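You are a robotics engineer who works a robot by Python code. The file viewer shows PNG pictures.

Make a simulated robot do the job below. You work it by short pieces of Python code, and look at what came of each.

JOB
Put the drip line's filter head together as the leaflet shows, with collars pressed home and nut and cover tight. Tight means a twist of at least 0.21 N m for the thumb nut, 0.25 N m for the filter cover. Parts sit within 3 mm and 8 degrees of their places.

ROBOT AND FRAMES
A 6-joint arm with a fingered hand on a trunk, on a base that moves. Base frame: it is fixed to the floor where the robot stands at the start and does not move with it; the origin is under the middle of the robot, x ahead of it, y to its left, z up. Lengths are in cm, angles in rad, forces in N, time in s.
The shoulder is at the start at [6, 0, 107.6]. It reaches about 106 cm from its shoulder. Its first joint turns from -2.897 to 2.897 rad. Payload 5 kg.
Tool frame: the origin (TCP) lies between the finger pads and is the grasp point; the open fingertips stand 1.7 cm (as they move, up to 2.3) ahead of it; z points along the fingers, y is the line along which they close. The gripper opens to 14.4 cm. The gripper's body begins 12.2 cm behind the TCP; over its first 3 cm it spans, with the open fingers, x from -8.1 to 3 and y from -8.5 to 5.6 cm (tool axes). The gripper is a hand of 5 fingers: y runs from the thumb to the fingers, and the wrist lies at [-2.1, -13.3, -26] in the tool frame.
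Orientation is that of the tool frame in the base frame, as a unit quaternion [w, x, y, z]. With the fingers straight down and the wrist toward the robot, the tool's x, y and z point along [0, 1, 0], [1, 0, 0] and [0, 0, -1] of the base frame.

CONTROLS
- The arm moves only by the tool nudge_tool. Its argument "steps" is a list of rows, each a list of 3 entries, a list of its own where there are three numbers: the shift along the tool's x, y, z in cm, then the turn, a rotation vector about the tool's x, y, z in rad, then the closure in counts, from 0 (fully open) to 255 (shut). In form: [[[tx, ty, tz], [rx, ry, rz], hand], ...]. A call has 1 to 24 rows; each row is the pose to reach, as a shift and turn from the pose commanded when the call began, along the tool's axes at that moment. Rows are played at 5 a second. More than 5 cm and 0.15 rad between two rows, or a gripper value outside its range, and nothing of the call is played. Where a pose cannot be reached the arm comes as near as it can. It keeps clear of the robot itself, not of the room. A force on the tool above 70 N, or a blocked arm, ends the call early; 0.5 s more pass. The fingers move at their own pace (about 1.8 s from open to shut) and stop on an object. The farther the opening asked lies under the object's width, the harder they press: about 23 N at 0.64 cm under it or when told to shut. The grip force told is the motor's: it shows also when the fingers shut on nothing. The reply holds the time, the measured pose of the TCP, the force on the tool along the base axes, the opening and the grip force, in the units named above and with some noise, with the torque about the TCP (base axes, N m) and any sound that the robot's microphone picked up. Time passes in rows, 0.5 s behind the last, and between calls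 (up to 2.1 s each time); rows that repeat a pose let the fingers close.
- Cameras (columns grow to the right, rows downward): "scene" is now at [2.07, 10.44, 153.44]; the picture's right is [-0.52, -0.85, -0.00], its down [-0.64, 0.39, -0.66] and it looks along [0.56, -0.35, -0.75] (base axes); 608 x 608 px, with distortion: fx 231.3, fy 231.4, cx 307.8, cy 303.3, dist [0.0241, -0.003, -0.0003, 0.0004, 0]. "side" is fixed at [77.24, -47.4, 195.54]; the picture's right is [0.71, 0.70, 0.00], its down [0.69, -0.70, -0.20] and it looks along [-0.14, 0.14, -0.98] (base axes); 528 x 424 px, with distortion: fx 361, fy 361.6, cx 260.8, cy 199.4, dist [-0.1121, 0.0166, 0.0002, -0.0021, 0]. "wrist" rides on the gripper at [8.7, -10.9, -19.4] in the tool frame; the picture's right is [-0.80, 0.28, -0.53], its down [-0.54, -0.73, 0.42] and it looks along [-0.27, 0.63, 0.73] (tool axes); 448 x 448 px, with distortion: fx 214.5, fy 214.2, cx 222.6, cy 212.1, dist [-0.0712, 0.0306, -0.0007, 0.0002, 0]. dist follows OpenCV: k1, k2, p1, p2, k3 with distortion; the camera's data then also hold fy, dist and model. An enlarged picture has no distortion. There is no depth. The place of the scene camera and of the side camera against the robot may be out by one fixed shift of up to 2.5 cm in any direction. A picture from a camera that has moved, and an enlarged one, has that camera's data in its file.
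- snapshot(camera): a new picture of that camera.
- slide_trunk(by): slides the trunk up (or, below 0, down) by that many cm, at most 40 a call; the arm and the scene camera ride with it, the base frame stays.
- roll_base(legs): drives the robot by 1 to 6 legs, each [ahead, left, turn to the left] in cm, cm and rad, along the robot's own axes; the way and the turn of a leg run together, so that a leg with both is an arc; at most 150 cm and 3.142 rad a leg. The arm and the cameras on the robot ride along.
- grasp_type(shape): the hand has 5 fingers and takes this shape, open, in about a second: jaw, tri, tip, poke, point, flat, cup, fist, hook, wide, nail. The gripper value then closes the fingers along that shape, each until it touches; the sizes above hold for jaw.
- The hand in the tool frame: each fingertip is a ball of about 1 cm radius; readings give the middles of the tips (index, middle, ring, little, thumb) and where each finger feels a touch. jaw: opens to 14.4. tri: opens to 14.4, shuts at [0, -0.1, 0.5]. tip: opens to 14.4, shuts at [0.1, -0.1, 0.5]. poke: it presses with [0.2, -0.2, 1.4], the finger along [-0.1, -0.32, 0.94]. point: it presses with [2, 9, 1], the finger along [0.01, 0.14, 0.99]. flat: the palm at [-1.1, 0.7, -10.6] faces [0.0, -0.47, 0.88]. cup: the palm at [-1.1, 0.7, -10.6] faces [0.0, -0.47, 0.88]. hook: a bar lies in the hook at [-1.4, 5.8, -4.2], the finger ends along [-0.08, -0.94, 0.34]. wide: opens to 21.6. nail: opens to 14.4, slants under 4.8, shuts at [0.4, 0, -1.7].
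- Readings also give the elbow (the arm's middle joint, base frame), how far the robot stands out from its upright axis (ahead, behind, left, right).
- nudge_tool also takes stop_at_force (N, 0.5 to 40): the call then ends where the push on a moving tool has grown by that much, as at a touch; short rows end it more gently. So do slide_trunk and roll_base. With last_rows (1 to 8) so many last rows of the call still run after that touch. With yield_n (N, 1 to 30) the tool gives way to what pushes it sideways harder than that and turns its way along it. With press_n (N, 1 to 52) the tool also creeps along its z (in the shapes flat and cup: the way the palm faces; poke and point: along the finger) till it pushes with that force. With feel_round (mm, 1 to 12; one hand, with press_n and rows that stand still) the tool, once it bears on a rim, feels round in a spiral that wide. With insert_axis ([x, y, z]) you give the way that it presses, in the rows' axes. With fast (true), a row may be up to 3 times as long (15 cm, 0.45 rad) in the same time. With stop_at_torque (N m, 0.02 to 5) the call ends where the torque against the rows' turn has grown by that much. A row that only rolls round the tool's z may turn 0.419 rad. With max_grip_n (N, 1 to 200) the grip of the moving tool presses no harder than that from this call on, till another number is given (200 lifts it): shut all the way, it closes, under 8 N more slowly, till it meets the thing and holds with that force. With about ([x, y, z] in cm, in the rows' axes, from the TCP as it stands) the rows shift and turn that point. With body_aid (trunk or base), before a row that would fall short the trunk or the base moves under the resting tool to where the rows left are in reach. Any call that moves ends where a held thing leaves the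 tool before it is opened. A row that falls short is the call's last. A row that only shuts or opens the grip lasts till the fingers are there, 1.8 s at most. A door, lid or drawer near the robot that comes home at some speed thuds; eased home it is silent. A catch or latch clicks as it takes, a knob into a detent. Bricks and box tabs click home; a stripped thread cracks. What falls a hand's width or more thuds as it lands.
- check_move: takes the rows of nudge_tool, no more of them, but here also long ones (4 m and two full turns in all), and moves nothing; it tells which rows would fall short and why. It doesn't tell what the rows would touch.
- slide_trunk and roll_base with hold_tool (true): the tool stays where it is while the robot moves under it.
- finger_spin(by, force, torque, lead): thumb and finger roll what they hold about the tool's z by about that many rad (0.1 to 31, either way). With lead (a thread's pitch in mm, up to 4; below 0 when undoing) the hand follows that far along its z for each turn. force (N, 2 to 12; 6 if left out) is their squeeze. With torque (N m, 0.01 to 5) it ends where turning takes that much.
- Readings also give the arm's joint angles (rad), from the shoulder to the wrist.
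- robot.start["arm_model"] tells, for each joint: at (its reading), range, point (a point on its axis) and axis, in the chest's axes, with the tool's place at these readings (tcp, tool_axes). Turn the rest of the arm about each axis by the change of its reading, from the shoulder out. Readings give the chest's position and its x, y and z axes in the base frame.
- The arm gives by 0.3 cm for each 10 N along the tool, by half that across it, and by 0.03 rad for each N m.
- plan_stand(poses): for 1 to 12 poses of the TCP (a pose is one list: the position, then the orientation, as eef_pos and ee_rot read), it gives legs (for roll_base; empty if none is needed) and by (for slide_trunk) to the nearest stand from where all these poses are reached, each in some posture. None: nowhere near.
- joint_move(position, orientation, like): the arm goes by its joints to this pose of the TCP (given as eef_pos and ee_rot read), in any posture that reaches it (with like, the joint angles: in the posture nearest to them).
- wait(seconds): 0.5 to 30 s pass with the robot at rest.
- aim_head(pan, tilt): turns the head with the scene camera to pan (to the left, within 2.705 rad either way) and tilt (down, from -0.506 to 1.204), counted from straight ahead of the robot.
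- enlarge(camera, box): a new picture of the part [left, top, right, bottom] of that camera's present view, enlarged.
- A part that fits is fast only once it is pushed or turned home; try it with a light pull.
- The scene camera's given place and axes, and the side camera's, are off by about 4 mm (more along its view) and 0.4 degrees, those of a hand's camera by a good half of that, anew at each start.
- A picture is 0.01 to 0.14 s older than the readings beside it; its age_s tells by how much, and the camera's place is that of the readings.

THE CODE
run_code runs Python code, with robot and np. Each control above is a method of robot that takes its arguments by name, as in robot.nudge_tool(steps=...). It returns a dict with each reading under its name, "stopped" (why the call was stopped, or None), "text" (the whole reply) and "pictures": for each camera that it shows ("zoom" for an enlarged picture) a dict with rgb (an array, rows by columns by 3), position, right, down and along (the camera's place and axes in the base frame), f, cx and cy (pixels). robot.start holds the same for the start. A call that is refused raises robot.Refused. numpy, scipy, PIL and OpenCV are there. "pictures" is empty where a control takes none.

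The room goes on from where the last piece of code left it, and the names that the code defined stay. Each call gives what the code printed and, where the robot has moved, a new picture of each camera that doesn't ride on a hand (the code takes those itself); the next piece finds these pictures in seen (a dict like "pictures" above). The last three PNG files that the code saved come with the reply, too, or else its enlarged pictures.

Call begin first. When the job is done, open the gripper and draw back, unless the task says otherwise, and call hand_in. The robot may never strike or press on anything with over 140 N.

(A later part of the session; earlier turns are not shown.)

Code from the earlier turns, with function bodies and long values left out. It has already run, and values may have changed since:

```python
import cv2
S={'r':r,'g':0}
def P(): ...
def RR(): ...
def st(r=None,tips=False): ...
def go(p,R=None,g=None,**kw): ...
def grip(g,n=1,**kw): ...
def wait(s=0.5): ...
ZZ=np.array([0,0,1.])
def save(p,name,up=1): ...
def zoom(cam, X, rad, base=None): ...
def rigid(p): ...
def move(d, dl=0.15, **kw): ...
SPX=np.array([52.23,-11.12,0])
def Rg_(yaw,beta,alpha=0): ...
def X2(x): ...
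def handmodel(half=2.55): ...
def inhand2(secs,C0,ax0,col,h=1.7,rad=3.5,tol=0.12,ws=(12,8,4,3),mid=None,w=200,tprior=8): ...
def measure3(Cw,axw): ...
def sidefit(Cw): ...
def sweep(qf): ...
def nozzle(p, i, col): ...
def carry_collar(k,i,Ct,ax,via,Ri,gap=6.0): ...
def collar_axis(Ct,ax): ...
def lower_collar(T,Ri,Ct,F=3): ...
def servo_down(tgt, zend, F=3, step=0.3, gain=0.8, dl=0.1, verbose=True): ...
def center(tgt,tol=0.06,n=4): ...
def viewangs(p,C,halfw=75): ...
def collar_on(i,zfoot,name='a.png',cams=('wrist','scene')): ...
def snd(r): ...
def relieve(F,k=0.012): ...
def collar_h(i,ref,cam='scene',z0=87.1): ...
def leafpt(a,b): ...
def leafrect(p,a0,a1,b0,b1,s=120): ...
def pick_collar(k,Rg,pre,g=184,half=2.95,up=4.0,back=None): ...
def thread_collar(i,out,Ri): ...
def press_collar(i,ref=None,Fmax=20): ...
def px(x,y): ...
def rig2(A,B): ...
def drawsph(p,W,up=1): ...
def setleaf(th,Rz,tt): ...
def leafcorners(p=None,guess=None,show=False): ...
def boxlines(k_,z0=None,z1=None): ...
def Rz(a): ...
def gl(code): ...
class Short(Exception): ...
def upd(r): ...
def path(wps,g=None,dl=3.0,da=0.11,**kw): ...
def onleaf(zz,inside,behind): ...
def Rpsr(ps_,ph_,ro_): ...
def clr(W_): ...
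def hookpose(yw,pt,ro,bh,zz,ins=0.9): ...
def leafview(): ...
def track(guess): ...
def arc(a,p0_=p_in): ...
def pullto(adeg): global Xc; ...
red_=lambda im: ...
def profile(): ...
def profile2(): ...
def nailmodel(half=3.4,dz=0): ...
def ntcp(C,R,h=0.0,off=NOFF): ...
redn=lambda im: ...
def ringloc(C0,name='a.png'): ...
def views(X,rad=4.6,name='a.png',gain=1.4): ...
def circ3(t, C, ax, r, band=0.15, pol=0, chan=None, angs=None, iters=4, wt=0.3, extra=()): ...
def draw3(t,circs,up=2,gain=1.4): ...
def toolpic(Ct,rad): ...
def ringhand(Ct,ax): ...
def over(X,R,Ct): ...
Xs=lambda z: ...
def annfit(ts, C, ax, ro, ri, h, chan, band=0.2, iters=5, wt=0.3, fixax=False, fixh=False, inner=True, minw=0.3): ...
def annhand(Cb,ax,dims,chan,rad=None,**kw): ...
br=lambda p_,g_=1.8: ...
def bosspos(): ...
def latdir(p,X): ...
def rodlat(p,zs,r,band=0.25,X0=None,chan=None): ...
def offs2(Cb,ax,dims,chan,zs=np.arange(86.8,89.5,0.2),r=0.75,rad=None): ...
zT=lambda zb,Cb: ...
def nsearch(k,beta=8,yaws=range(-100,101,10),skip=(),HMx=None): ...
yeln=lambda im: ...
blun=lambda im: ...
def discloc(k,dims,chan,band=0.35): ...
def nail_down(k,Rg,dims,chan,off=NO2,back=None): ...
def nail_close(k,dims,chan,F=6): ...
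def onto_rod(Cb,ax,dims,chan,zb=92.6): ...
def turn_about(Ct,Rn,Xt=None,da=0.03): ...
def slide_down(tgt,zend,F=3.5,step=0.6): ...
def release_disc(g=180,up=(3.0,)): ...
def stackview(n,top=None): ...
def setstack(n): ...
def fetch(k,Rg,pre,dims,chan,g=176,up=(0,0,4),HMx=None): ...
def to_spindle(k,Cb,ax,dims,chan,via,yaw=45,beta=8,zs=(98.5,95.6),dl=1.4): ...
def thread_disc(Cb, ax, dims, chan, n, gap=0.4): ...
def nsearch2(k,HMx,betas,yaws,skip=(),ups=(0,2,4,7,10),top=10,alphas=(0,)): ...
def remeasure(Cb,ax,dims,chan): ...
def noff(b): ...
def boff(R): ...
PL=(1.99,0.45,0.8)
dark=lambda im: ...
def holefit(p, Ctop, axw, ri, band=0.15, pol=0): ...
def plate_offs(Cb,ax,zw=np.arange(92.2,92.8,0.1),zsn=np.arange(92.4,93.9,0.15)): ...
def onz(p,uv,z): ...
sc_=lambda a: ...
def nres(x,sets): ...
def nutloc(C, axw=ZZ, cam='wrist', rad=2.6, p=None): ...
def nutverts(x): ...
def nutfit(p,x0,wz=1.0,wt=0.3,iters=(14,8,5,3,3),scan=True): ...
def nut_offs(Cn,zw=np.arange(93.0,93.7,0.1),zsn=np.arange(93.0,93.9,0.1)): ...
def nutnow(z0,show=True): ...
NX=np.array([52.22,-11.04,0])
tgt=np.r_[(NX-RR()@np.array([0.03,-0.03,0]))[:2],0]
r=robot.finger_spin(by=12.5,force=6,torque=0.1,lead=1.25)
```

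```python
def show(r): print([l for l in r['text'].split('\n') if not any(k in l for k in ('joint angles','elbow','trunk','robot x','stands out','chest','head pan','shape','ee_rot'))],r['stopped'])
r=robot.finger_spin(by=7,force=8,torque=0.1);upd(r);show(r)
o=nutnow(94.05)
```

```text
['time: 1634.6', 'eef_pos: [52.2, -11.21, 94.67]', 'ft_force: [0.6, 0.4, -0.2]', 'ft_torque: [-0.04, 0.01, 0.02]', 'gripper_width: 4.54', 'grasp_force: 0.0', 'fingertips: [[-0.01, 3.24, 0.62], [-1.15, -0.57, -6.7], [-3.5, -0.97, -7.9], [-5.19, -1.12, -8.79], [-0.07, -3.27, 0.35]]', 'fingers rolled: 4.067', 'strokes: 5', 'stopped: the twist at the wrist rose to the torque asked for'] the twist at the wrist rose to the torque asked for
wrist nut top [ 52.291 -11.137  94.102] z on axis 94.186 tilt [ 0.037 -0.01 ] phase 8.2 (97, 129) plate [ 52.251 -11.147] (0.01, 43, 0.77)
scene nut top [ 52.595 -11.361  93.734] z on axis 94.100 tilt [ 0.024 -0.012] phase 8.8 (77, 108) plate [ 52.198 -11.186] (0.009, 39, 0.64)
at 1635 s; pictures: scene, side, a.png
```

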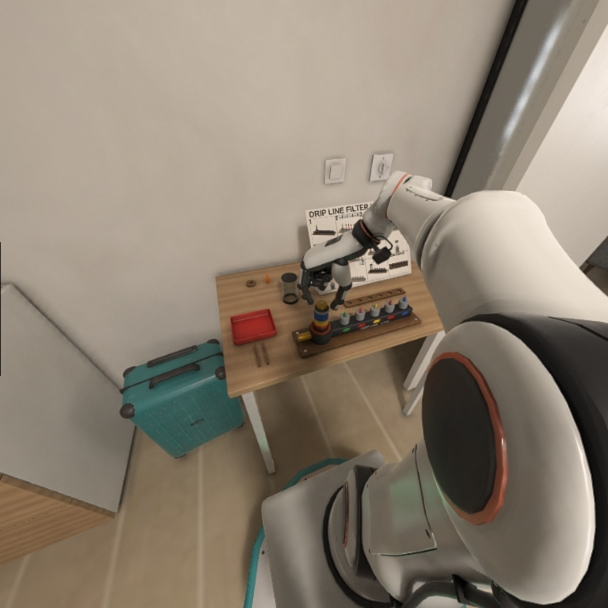

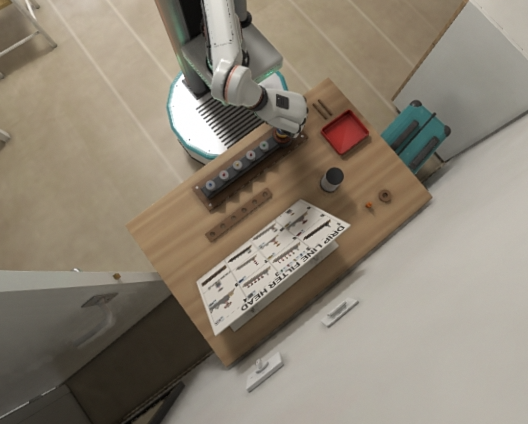

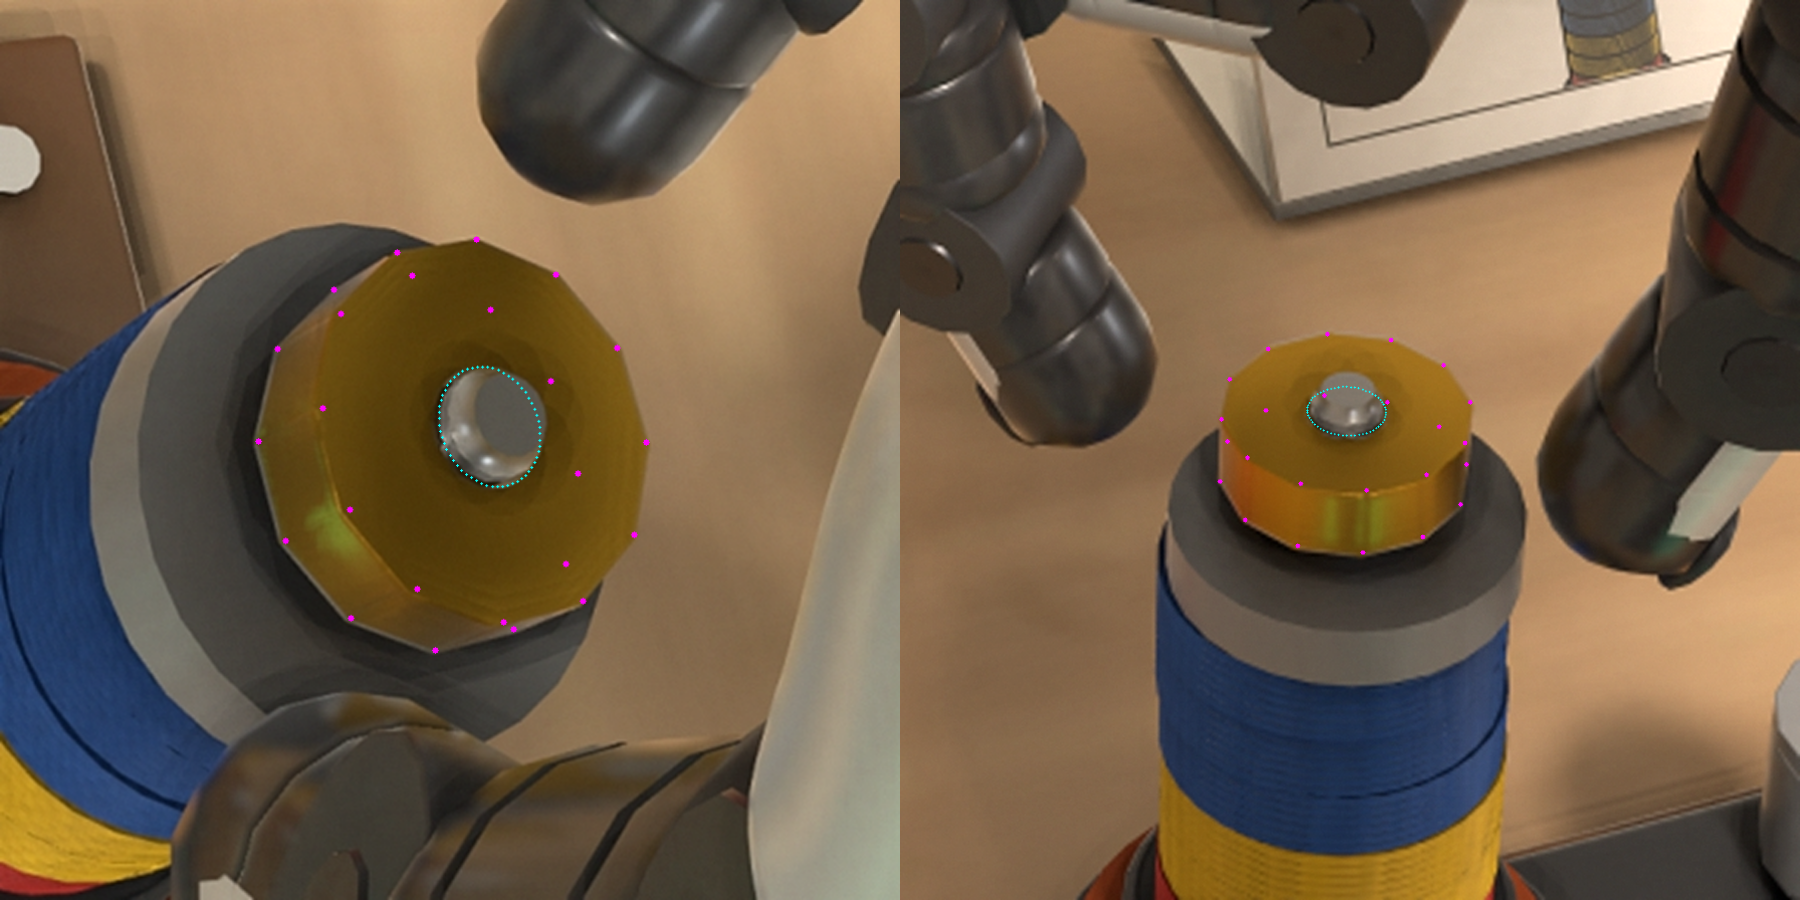

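```python
def tq(n=4):
    T=[];F=[]
    for i in range(n): r=wait(.5);T.append(r['ft_torque']);F.append(r['mean force'])
    return np.mean(T,0),np.mean(F,0)
NX=np.array([52.22,-11.08,0]);PC=np.array([0.0,-0.03,0.5]);Rt=Rg_(53.5,0,0)
S['g']=186;go(over(NX+[0,0,94.2],Rt,PC),Rt,dl=0.4,da=0.05);tgt=over(NX+[0,0,93.77],Rt,PC)
servo_down(tgt,tgt[2],F=2.5,step=0.3,dl=0.15,verbose=False);center(tgt,tol=0.05);T0,F0=tq(6);print('zero',T0.round(3),F0.round(2));st()
grip(205,2);grip(255,5,max_grip_n=10);wait(.5);st(tips=True)
grip(255,5,max_grip_n=200);T,F=tq(3);st(tips=True);print(T.round(3),F.round(2))
```

```text
zero [0.003 0.002 0.017] [0.2  0.06 0.08]
t 1642.0 p [52.12, -11.14, 94.32] q [-0.002, 0.312, 0.95, 0.002] F [0.35, 0.3, -0.03] T [0.05, 0.0, 0.01] w 3.94 gf 0.1 stop None
t 1645.4 p [52.32, -11.21, 94.66] q [-0.001, 0.312, 0.95, 0.003] F [2.04, -0.56, 6.92] T [-0.04, 0.18, 0.07] w 1.31 gf 9.8 stop None
    {'touch': [[0.05, 1.28, 0.57], None, None, None, [0.02, -1.32, 0.41]]}
    tips [[0.1, 1.74, 0.55], [-1.2, -0.36, -8.42], [-3.57, -0.54, -9.28], [-5.2, -0.8, -9.97], [0.06, -1.93, 0.35]] J [0.497, -0.098, 0.0, 1.827, 0.126, 1.733, -2.189]
t 1648.2 p [52.16, -11.16, 94.71] q [0.0, 0.312, 0.95, 0.002] F [0.91, -0.7, 7.08] T [0.02, 0.05, 0.04] w 1.26 gf 22.4 stop None
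    {'touch': [[0.1, 1.35, 0.62], None, None, None, [-0.21, -1.24, 0.43]]}
    tips [[0.07, 1.56, 0.57], [-1.17, -0.24, -8.32], [-3.5, -0.59, -9.28], [-5.2, -0.8, -9.97], [-0.27, -1.84, 0.4]] J [0.497, -0.099, 0.0, 1.827, 0.124, 1.735, -2.189]
[0.007 0.087 0.06 ] [ 0.91 -0.66  7.68]
at 1648 s; pictures: scene, side
```

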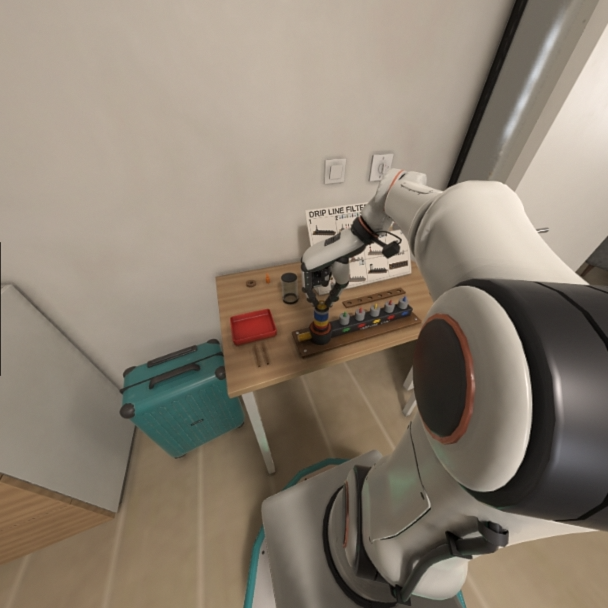

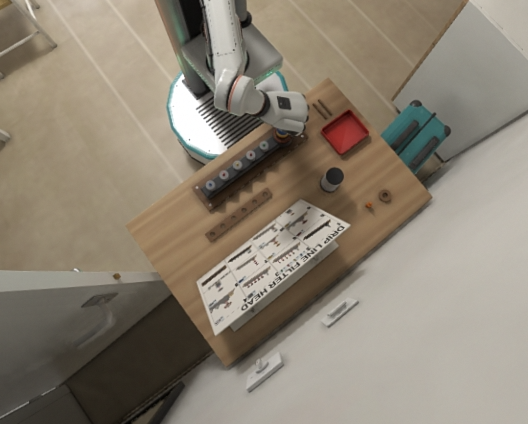

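```python
views(Xs(94.2),3.6)
```

```text
at 1648 s; pictures: a.png
```

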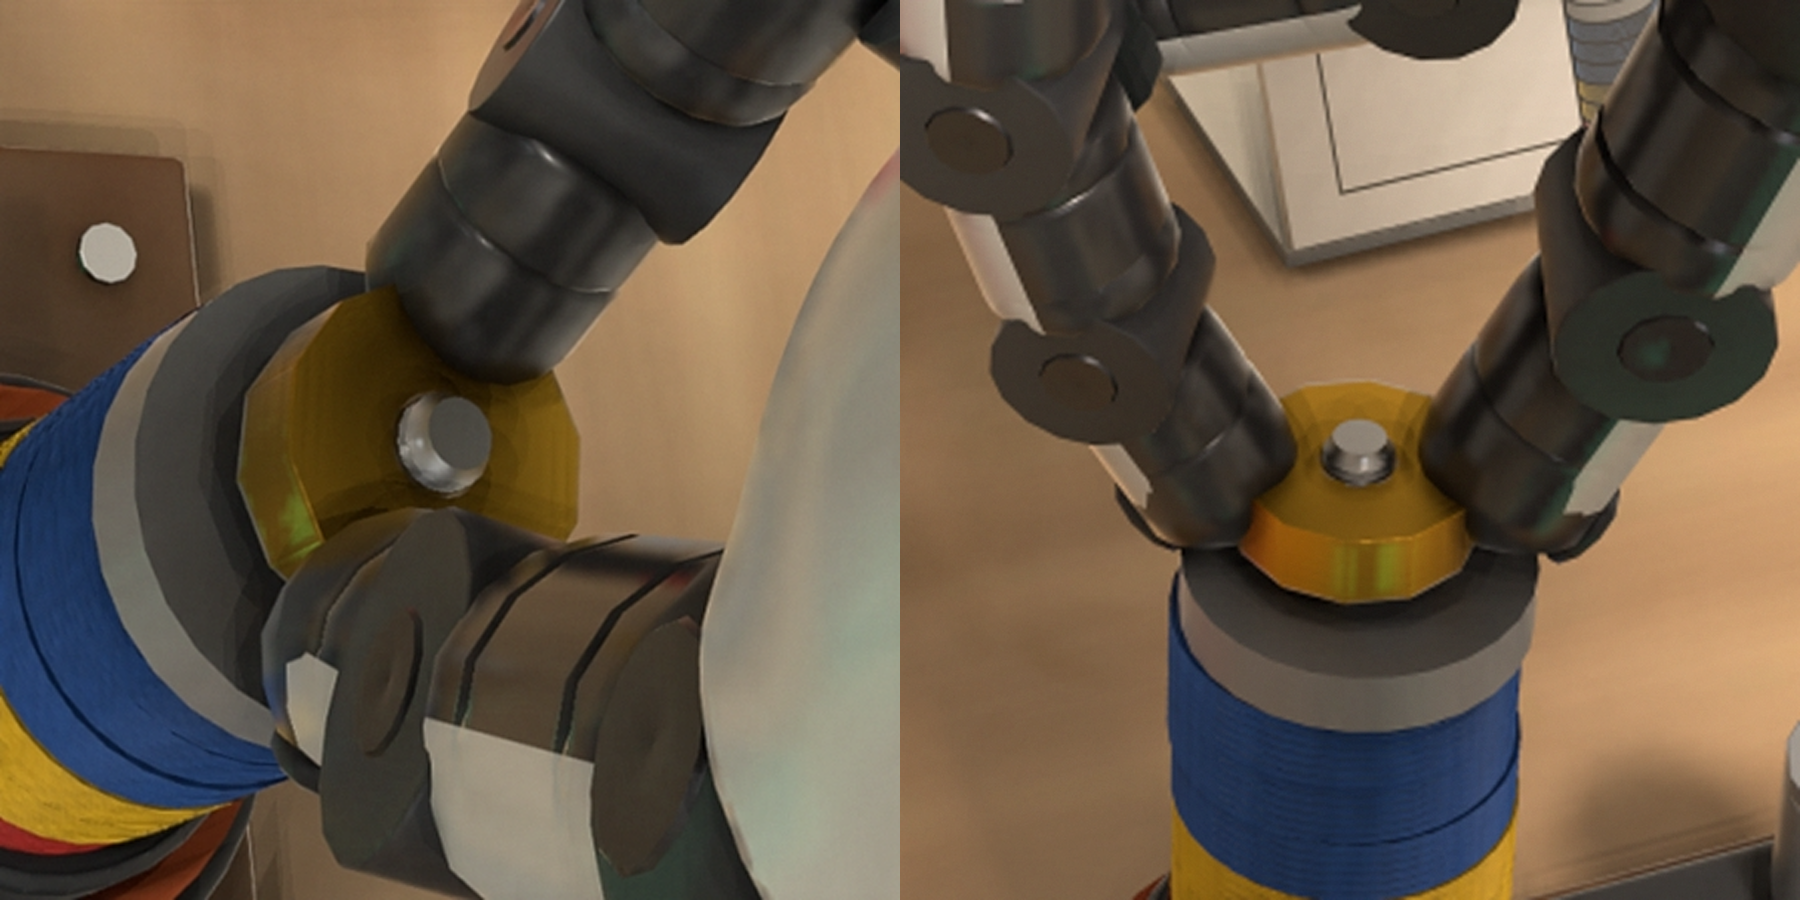

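```python
def twist(da,n=1,**kw):
    rows=[[[0,0,0],[0,0,da*(i+1)/n],float(S['g'])] for i in range(n)]
    return upd(robot.nudge_tool(steps=rows,about=[0,-0.03,0],**kw))
def yawnow(): R_=RR();return np.degrees(np.arctan2(R_[1,1],R_[0,1]))
def phase(z0=94.1,cam='scene'):
    p=zoom(cam,Xs(93.6),3.2);p=rigid(p) if cam=='wrist' else p
    x,e=nutfit(p,np.r_[Xs(z0),0,0,0]);return round(np.degrees(x[5])%30,1),e
print('start',yawnow(),phase(),phase(cam='wrist'))
for i in range(10):
    r=twist(0.04,2);T,F=tq(3);print('yaw %.1f'%yawnow(),'Tz %.3f'%(T[2]-T0[2]),F.round(1),'z %.2f'%P()[2],'w',S['r']['gripper_width'],S['r']['grasp_force'],phase(),phase(cam='wrist'),r['stopped'])
    if T[2]-T0[2]>0.24 or r['stopped']: break
st(tips=True);views(Xs(94.2),3.6)
```

```text
start 53.637326142693745 (np.float64(26.1), (55, 80)) (np.float64(24.1), (68, 91))
yaw 51.4 Tz -0.007 [0.6 0.2 8.1] z 94.69 w 1.22 22.3 (np.float64(25.6), (55, 80)) (np.float64(25.1), (68, 92)) None
yaw 48.9 Tz 0.050 [ 0.  -1.1  8.1] z 94.69 w 1.21 23.1 (np.float64(25.0), (52, 79)) (np.float64(24.1), (64, 96)) None
yaw 46.9 Tz -0.010 [-0.1 -0.1  8. ] z 94.68 w 1.25 23.2 (np.float64(23.8), (49, 80)) (np.float64(23.4), (71, 94)) None
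yaw 44.6 Tz 0.050 [1.2 1.2 6.2] z 94.70 w 1.22 23.0 (np.float64(20.5), (45, 77)) (np.float64(20.3), (69, 93)) None
yaw 42.5 Tz 0.050 [ 0.1 -0.1  6.6] z 94.67 w 1.22 22.5 (np.float64(17.8), (52, 78)) (np.float64(18.2), (69, 93)) None
yaw 40.2 Tz 0.020 [0.9 1.1 6. ] z 94.67 w 1.24 22.9 (np.float64(16.7), (50, 81)) (np.float64(15.8), (69, 91)) None
yaw 37.8 Tz 0.037 [-0.1  0.1  6.2] z 94.70 w 1.22 22.9 (np.float64(12.8), (58, 81)) (np.float64(14.0), (68, 93)) None
yaw 35.7 Tz 0.060 [1.4 1.5 8.4] z 94.68 w 1.22 22.7 (np.float64(13.9), (54, 83)) (np.float64(11.6), (67, 91)) None
yaw 33.3 Tz 0.037 [1.3 0.7 8.2] z 94.67 w 1.21 23.1 (np.float64(13.0), (51, 81)) (np.float64(9.3), (68, 93)) None
yaw 30.9 Tz 0.027 [1.5 1.3 8.7] z 94.68 w 1.23 23.0 (np.float64(8.1), (53, 83)) (np.float64(6.5), (68, 92)) None
t 1670.9 p [52.16, -11.02, 94.68] q [0.0, 0.493, 0.87, 0.003] F [1.51, 1.13, 8.75] T [0.4, -0.51, -0.03] w 1.23 gf 23.0 stop None
    tips [[0.17, 1.64, 0.61], [-1.17, -0.24, -8.32], [-3.5, -0.59, -9.28], [-5.2, -0.8, -9.97], [-0.41, -1.85, 0.46]] J [0.49, -0.25, 0.0, 1.97, 0.227, 1.428, -1.731]
at 1671 s; pictures: scene, side, a.png
```

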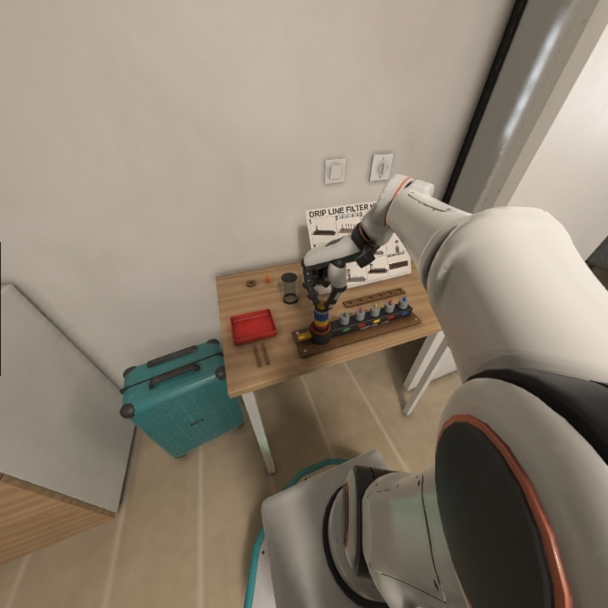

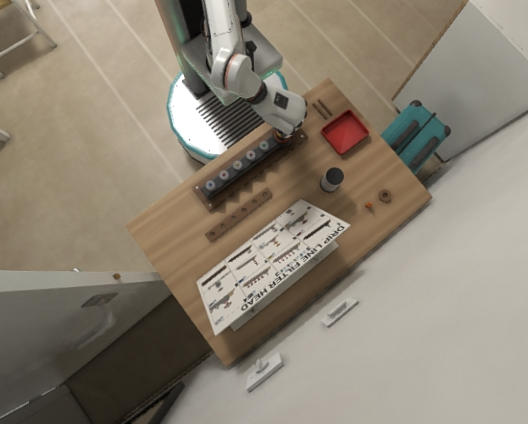

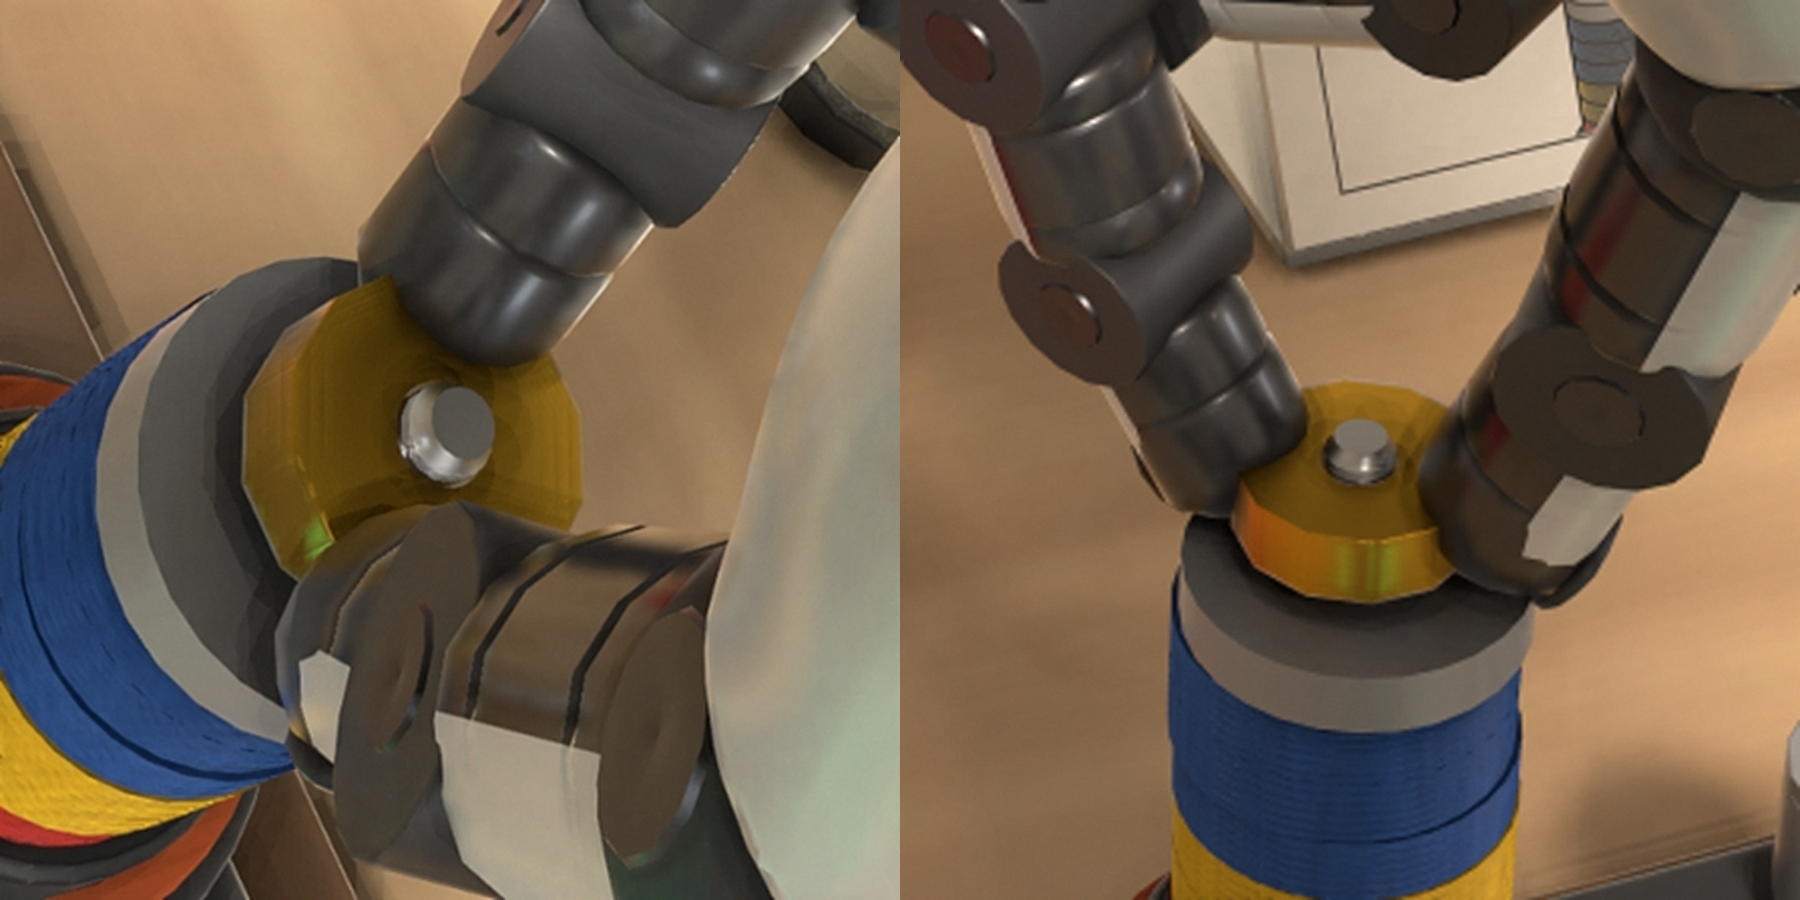

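```python
for i in range(6):
    r=wait(.5);print(r['ft_force'],r['mean force'],r['ft_torque'],r.get('touch'),r['gripper_width'])
grip(186,4);wait(.5);st(tips=True);print(phase(),phase(cam='wrist'))
o=nutnow(94.05)
```

```text
[2.9, 2.5, 5.4] [2.02, 1.68, 7.85] [-0.08, 0.1, 0.05] [[0.15, 1.31, 0.62], None, None, None, [-0.29, -1.2, 0.41]] 1.23
[2.3, 1.3, 5.3] [1.77, 1.33, 8.94] [-0.12, 0.21, 0.11] [[0.21, 1.29, 0.55], None, None, None, [-0.37, -1.36, 0.39]] 1.23
[-0.4, -0.9, 15.5] [1.77, 1.1, 9.02] [0.24, -0.39, -0.01] [[0.15, 1.27, 0.65], None, None, None, [-0.25, -1.34, 0.4]] 1.23
[-1.7, -0.7, 22.9] [1.59, 0.99, 8.71] [0.33, -0.55, -0.04] None 1.23
[-1.3, -0.1, 16.8] [1.28, 0.85, 8.18] [0.23, -0.28, 0.0] None 1.23
[1.0, -0.5, 12.2] [2.18, 0.75, 8.46] [0.2, -0.25, 0.01] [[0.08, 1.28, 0.59], None, None, None, [-0.32, -1.32, 0.31]] 1.23
t 1677.1 p [52.19, -11.01, 94.65] q [-0.002, 0.494, 0.869, 0.002] F [0.24, -0.44, -0.63] T [0.03, -0.01, -0.02] w 3.96 gf 0.0 stop None
    tips [[0.01, 2.94, 0.59], [-1.25, -0.54, -6.72], [-3.45, -1.06, -7.92], [-5.1, -1.18, -8.8], [0.03, -3.18, 0.44]] J [0.487, -0.25, 0.0, 1.97, 0.223, 1.426, -1.726]
(np.float64(7.8), (65, 109)) (np.float64(5.5), (98, 133))
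wrist nut top [ 52.218 -11.005  94.166] z on axis 94.127 tilt [ 0.042 -0.011] phase 5.9 (100, 133) plate [ 52.212 -11.03 ] (0.016, 53, 0.75)
scene nut top [ 52.602 -11.375  93.731] z on axis 94.108 tilt [ 0.02 -0.02] phase 7.6 (67, 109) plate [ 52.135 -11.118] (0.029, 39, 0.54)
at 1677 s; pictures: scene, side, a.png
```

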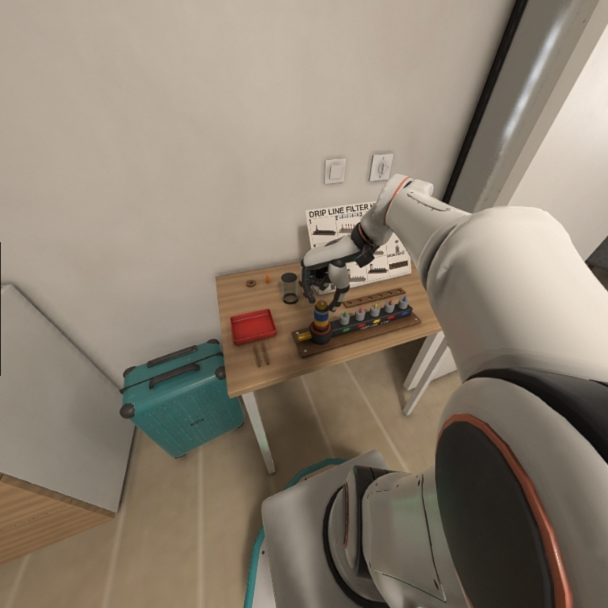

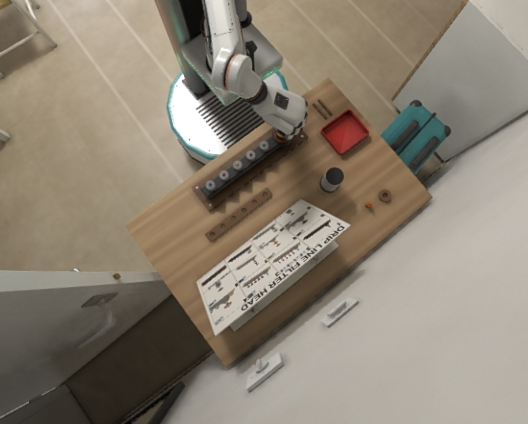

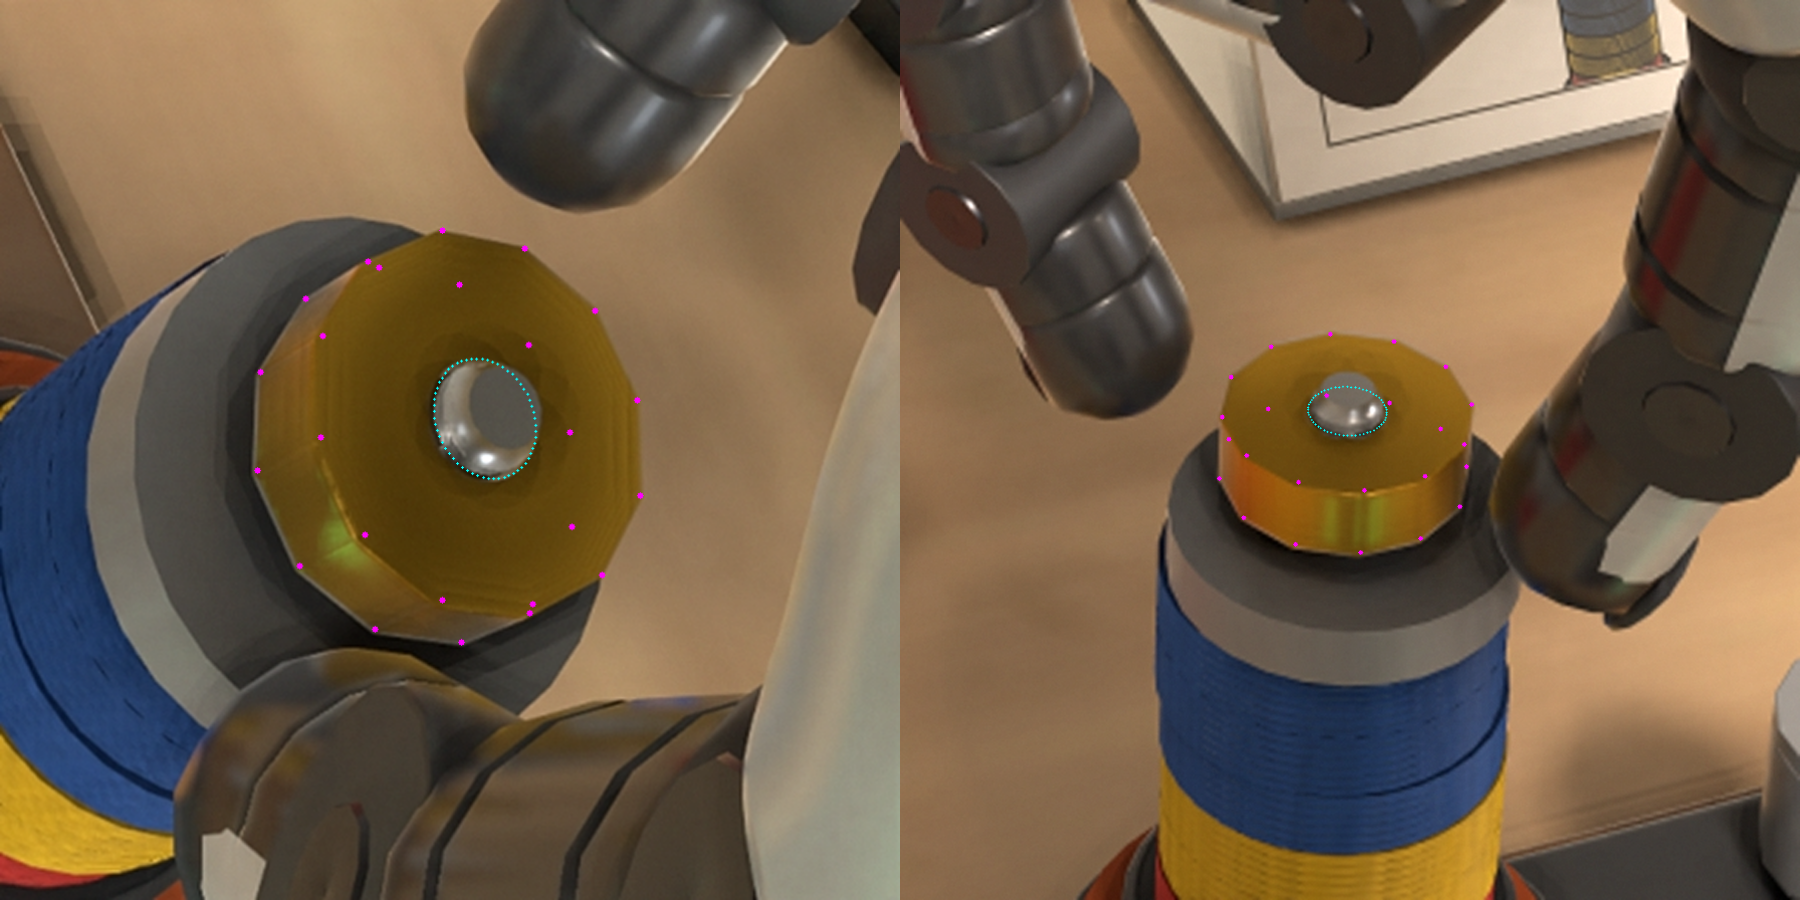

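```python
Rt=Rg_(51.5,0,0);go(over(NX+[0,0,94.2],Rt,PC),Rt,dl=0.4,da=0.08);tgt=over(NX+[0,0,93.72],Rt,PC)
servo_down(tgt,tgt[2],F=2.5,step=0.3,dl=0.15,verbose=False);center(tgt,tol=0.05);wait(.5);st();print(phase(),phase(cam='wrist'))
grip(200,2);st(tips=True)
for Fg in (3,5,7,9,12):
    grip(255,3,max_grip_n=Fg);r=wait(.5);print(Fg,'P',P(),'F',r['ft_force'],r['mean force'],r['ft_torque'],'w',r['gripper_width'],r['grasp_force'],'\n    tips',r['fingertips'][0],r['fingertips'][4],'touch',r.get('touch'),phase(cam='wrist'))
    if P()[2]>tgt[2]+0.2: break
views(Xs(94.2),3.6)
```

```text
t 1681.4 p [52.11, -10.98, 94.37] q [0.001, 0.327, 0.945, 0.0] F [0.56, 0.05, 0.02] T [0.02, 0.01, 0.01] w 3.96 gf 0.0 stop None
(np.float64(6.8), (70, 110)) (np.float64(6.6), (93, 131))
t 1682.6 p [52.11, -10.98, 94.37] q [0.001, 0.327, 0.945, 0.0] F [0.09, -0.12, -0.04] T [-0.03, -0.01, -0.02] w 2.94 gf 0.1 stop None
    {"joints allow a turn about the tool's z of": [1.047, -0.698]}
    tips [[-0.01, 2.61, 0.59], [-1.25, -0.54, -6.72], [-3.45, -1.06, -7.92], [-5.1, -1.17, -8.68], [-0.01, -2.7, 0.43]] J [0.496, -0.117, 0.0, 1.85, 0.138, 1.695, -2.15]
3 P [ 52.3  -10.97  94.58] F [2.3, 2.3, 2.1] [2.71, 1.29, 4.63] [0.01, -0.01, -0.01] w 1.32 3.0 
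    tips [0.08, 1.64, 0.55] [0.01, -2.14, 0.4] touch [[0.05, 1.14, 0.59], None, None, None, [0.05, -1.38, 0.51]] (np.float64(15.3), (63, 93))
at 1685 s; pictures: scene, side, a.png
```

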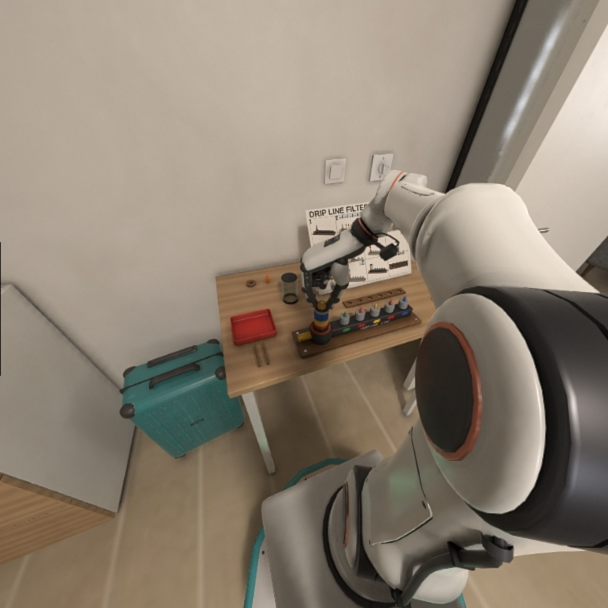

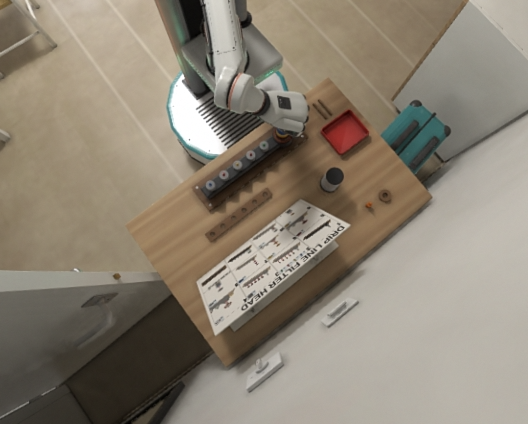

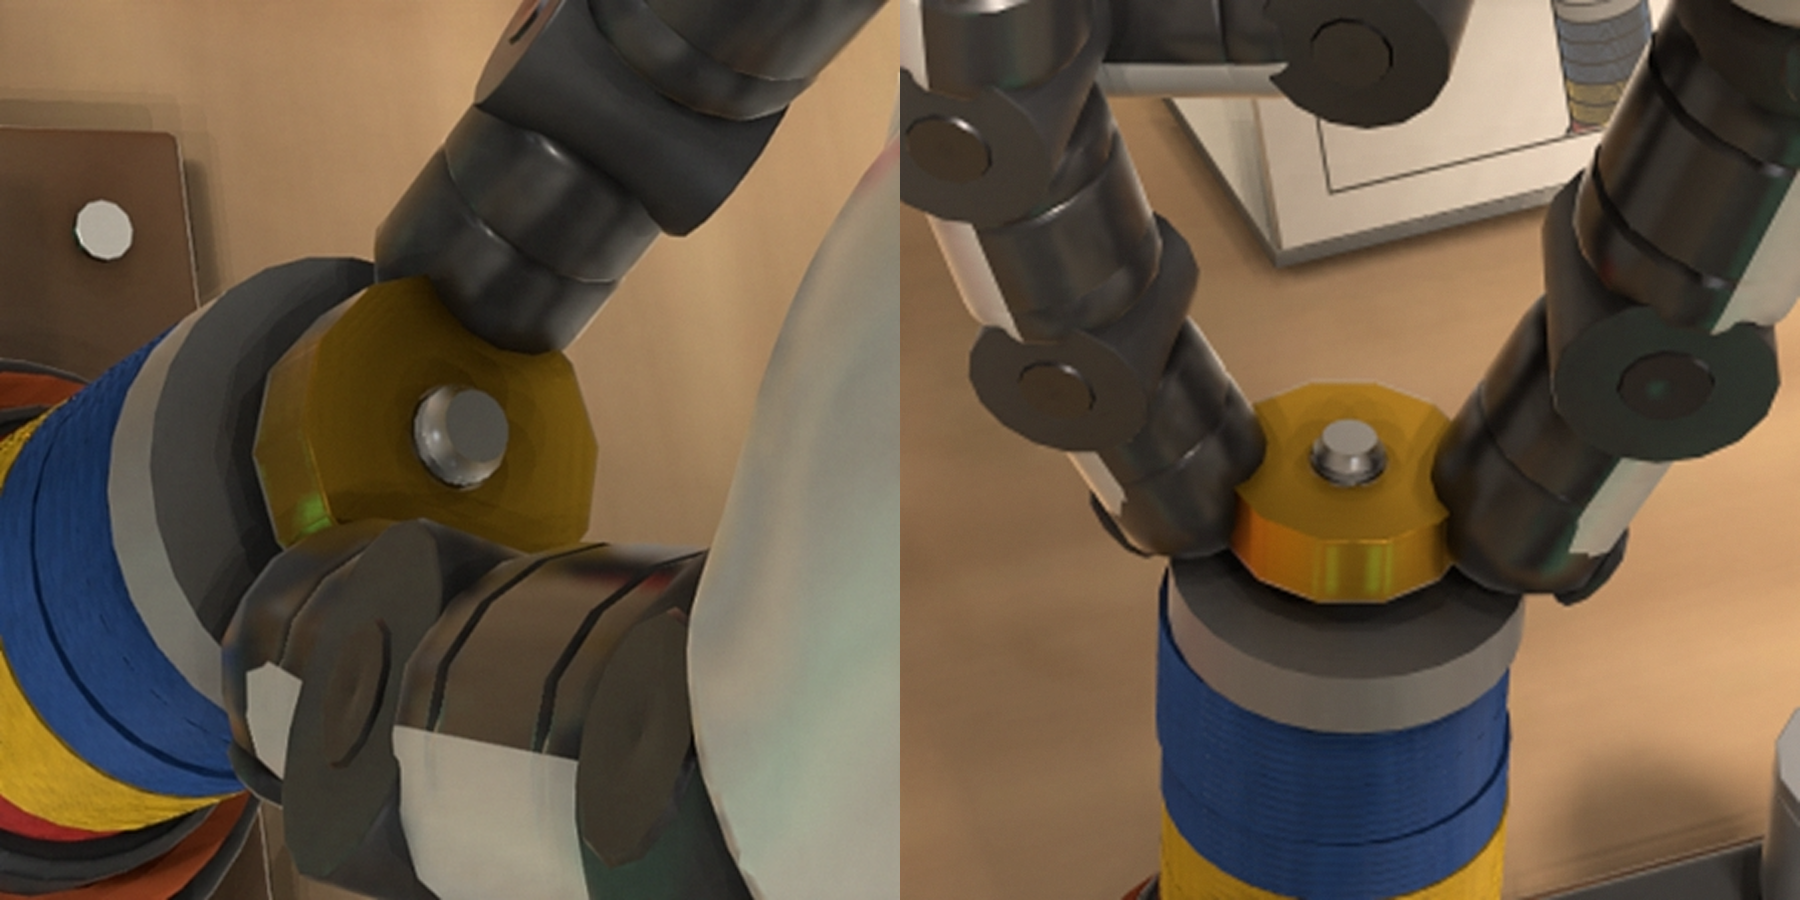

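```python
grip(192,4);wait(.5);st(tips=True);print(phase(),phase(cam='wrist'))
tgt=over(NX+[0,0,93.75],RR(),PC)
for i in range(3):
    d=tgt-P()
    if np.linalg.norm(d)<0.07: break
    move(d,dl=0.15,stop_at_force=3);wait(.5)
print(P()-tgt)
for g in (200,206,212,218,224):
    grip(g,2,max_grip_n=200);r=wait(.5);print(g,'P',P(),'F',r['ft_force'],r['mean force'],r['ft_torque'],'w',r['gripper_width'],r['grasp_force'],'\n    tips',r['fingertips'][0],r['fingertips'][4],'touch',r.get('touch'),phase(cam='wrist'))
    if P()[2]>tgt[2]+0.2 or r['grasp_force']>15: break
views(Xs(94.2),3.6)
```

```text
t 1686.8 p [52.28, -11.14, 94.27] q [0.001, 0.327, 0.945, 0.0] F [0.32, 0.11, -0.15] T [0.0, 0.0, 0.01] w 3.46 gf 0.1 stop None
    tips [[0.03, 2.84, 0.57], [-1.21, -0.49, -6.7], [-3.51, -0.98, -7.79], [-5.11, -1.25, -8.88], [0.08, -2.84, 0.38]] J [0.496, -0.117, 0.0, 1.85, 0.14, 1.695, -2.152]
(np.float64(18.7), (69, 107)) (np.float64(20.2), (100, 131))
[ 0.012  0.086 -0.   ]
200 P [ 52.25 -10.96  94.25] F [0.1, 0.0, 0.6] [-0.07, 0.12, -0.09] [-0.01, -0.05, 0.02] w 3.23 0.1 
    tips [-0.02, 2.47, 0.49] [0.02, -2.68, 0.44] touch None (np.float64(18.7), (90, 129))
206 P [ 52.25 -10.97  94.26] F [-0.1, -0.6, -0.2] [-0.08, -0.22, 0.66] [-0.01, 0.01, 0.0] w 2.73 1.0 
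    tips [-0.03, 2.1, 0.51] [0.04, -2.28, 0.31] touch None (np.float64(19.8), (80, 116))
212 P [ 52.2  -11.12  94.44] F [0.5, -0.6, 2.1] [0.48, -1.11, 6.1] [-0.01, 0.0, 0.0] w 2.04 3.0 
    tips [0.14, 1.68, 0.51] [-0.09, -2.01, 0.42] touch [[0.16, 1.22, 0.5], None, None, None, [0.0, -1.38, 0.46]] (np.float64(18.6), (63, 94))
218 P [ 52.39 -11.11  94.5 ] F [0.2, -2.3, 9.7] [0.44, -0.87, 4.04] [0.12, -0.15, -0.03] w 2.13 9.1 
    tips [0.21, 1.58, 0.43] [0.04, -1.93, 0.32] touch [[0.19, 1.24, 0.48], None, None, None, [0.16, -1.39, 0.23]] (np.float64(20.0), (61, 90))
at 1696 s; pictures: scene, side, a.png
```

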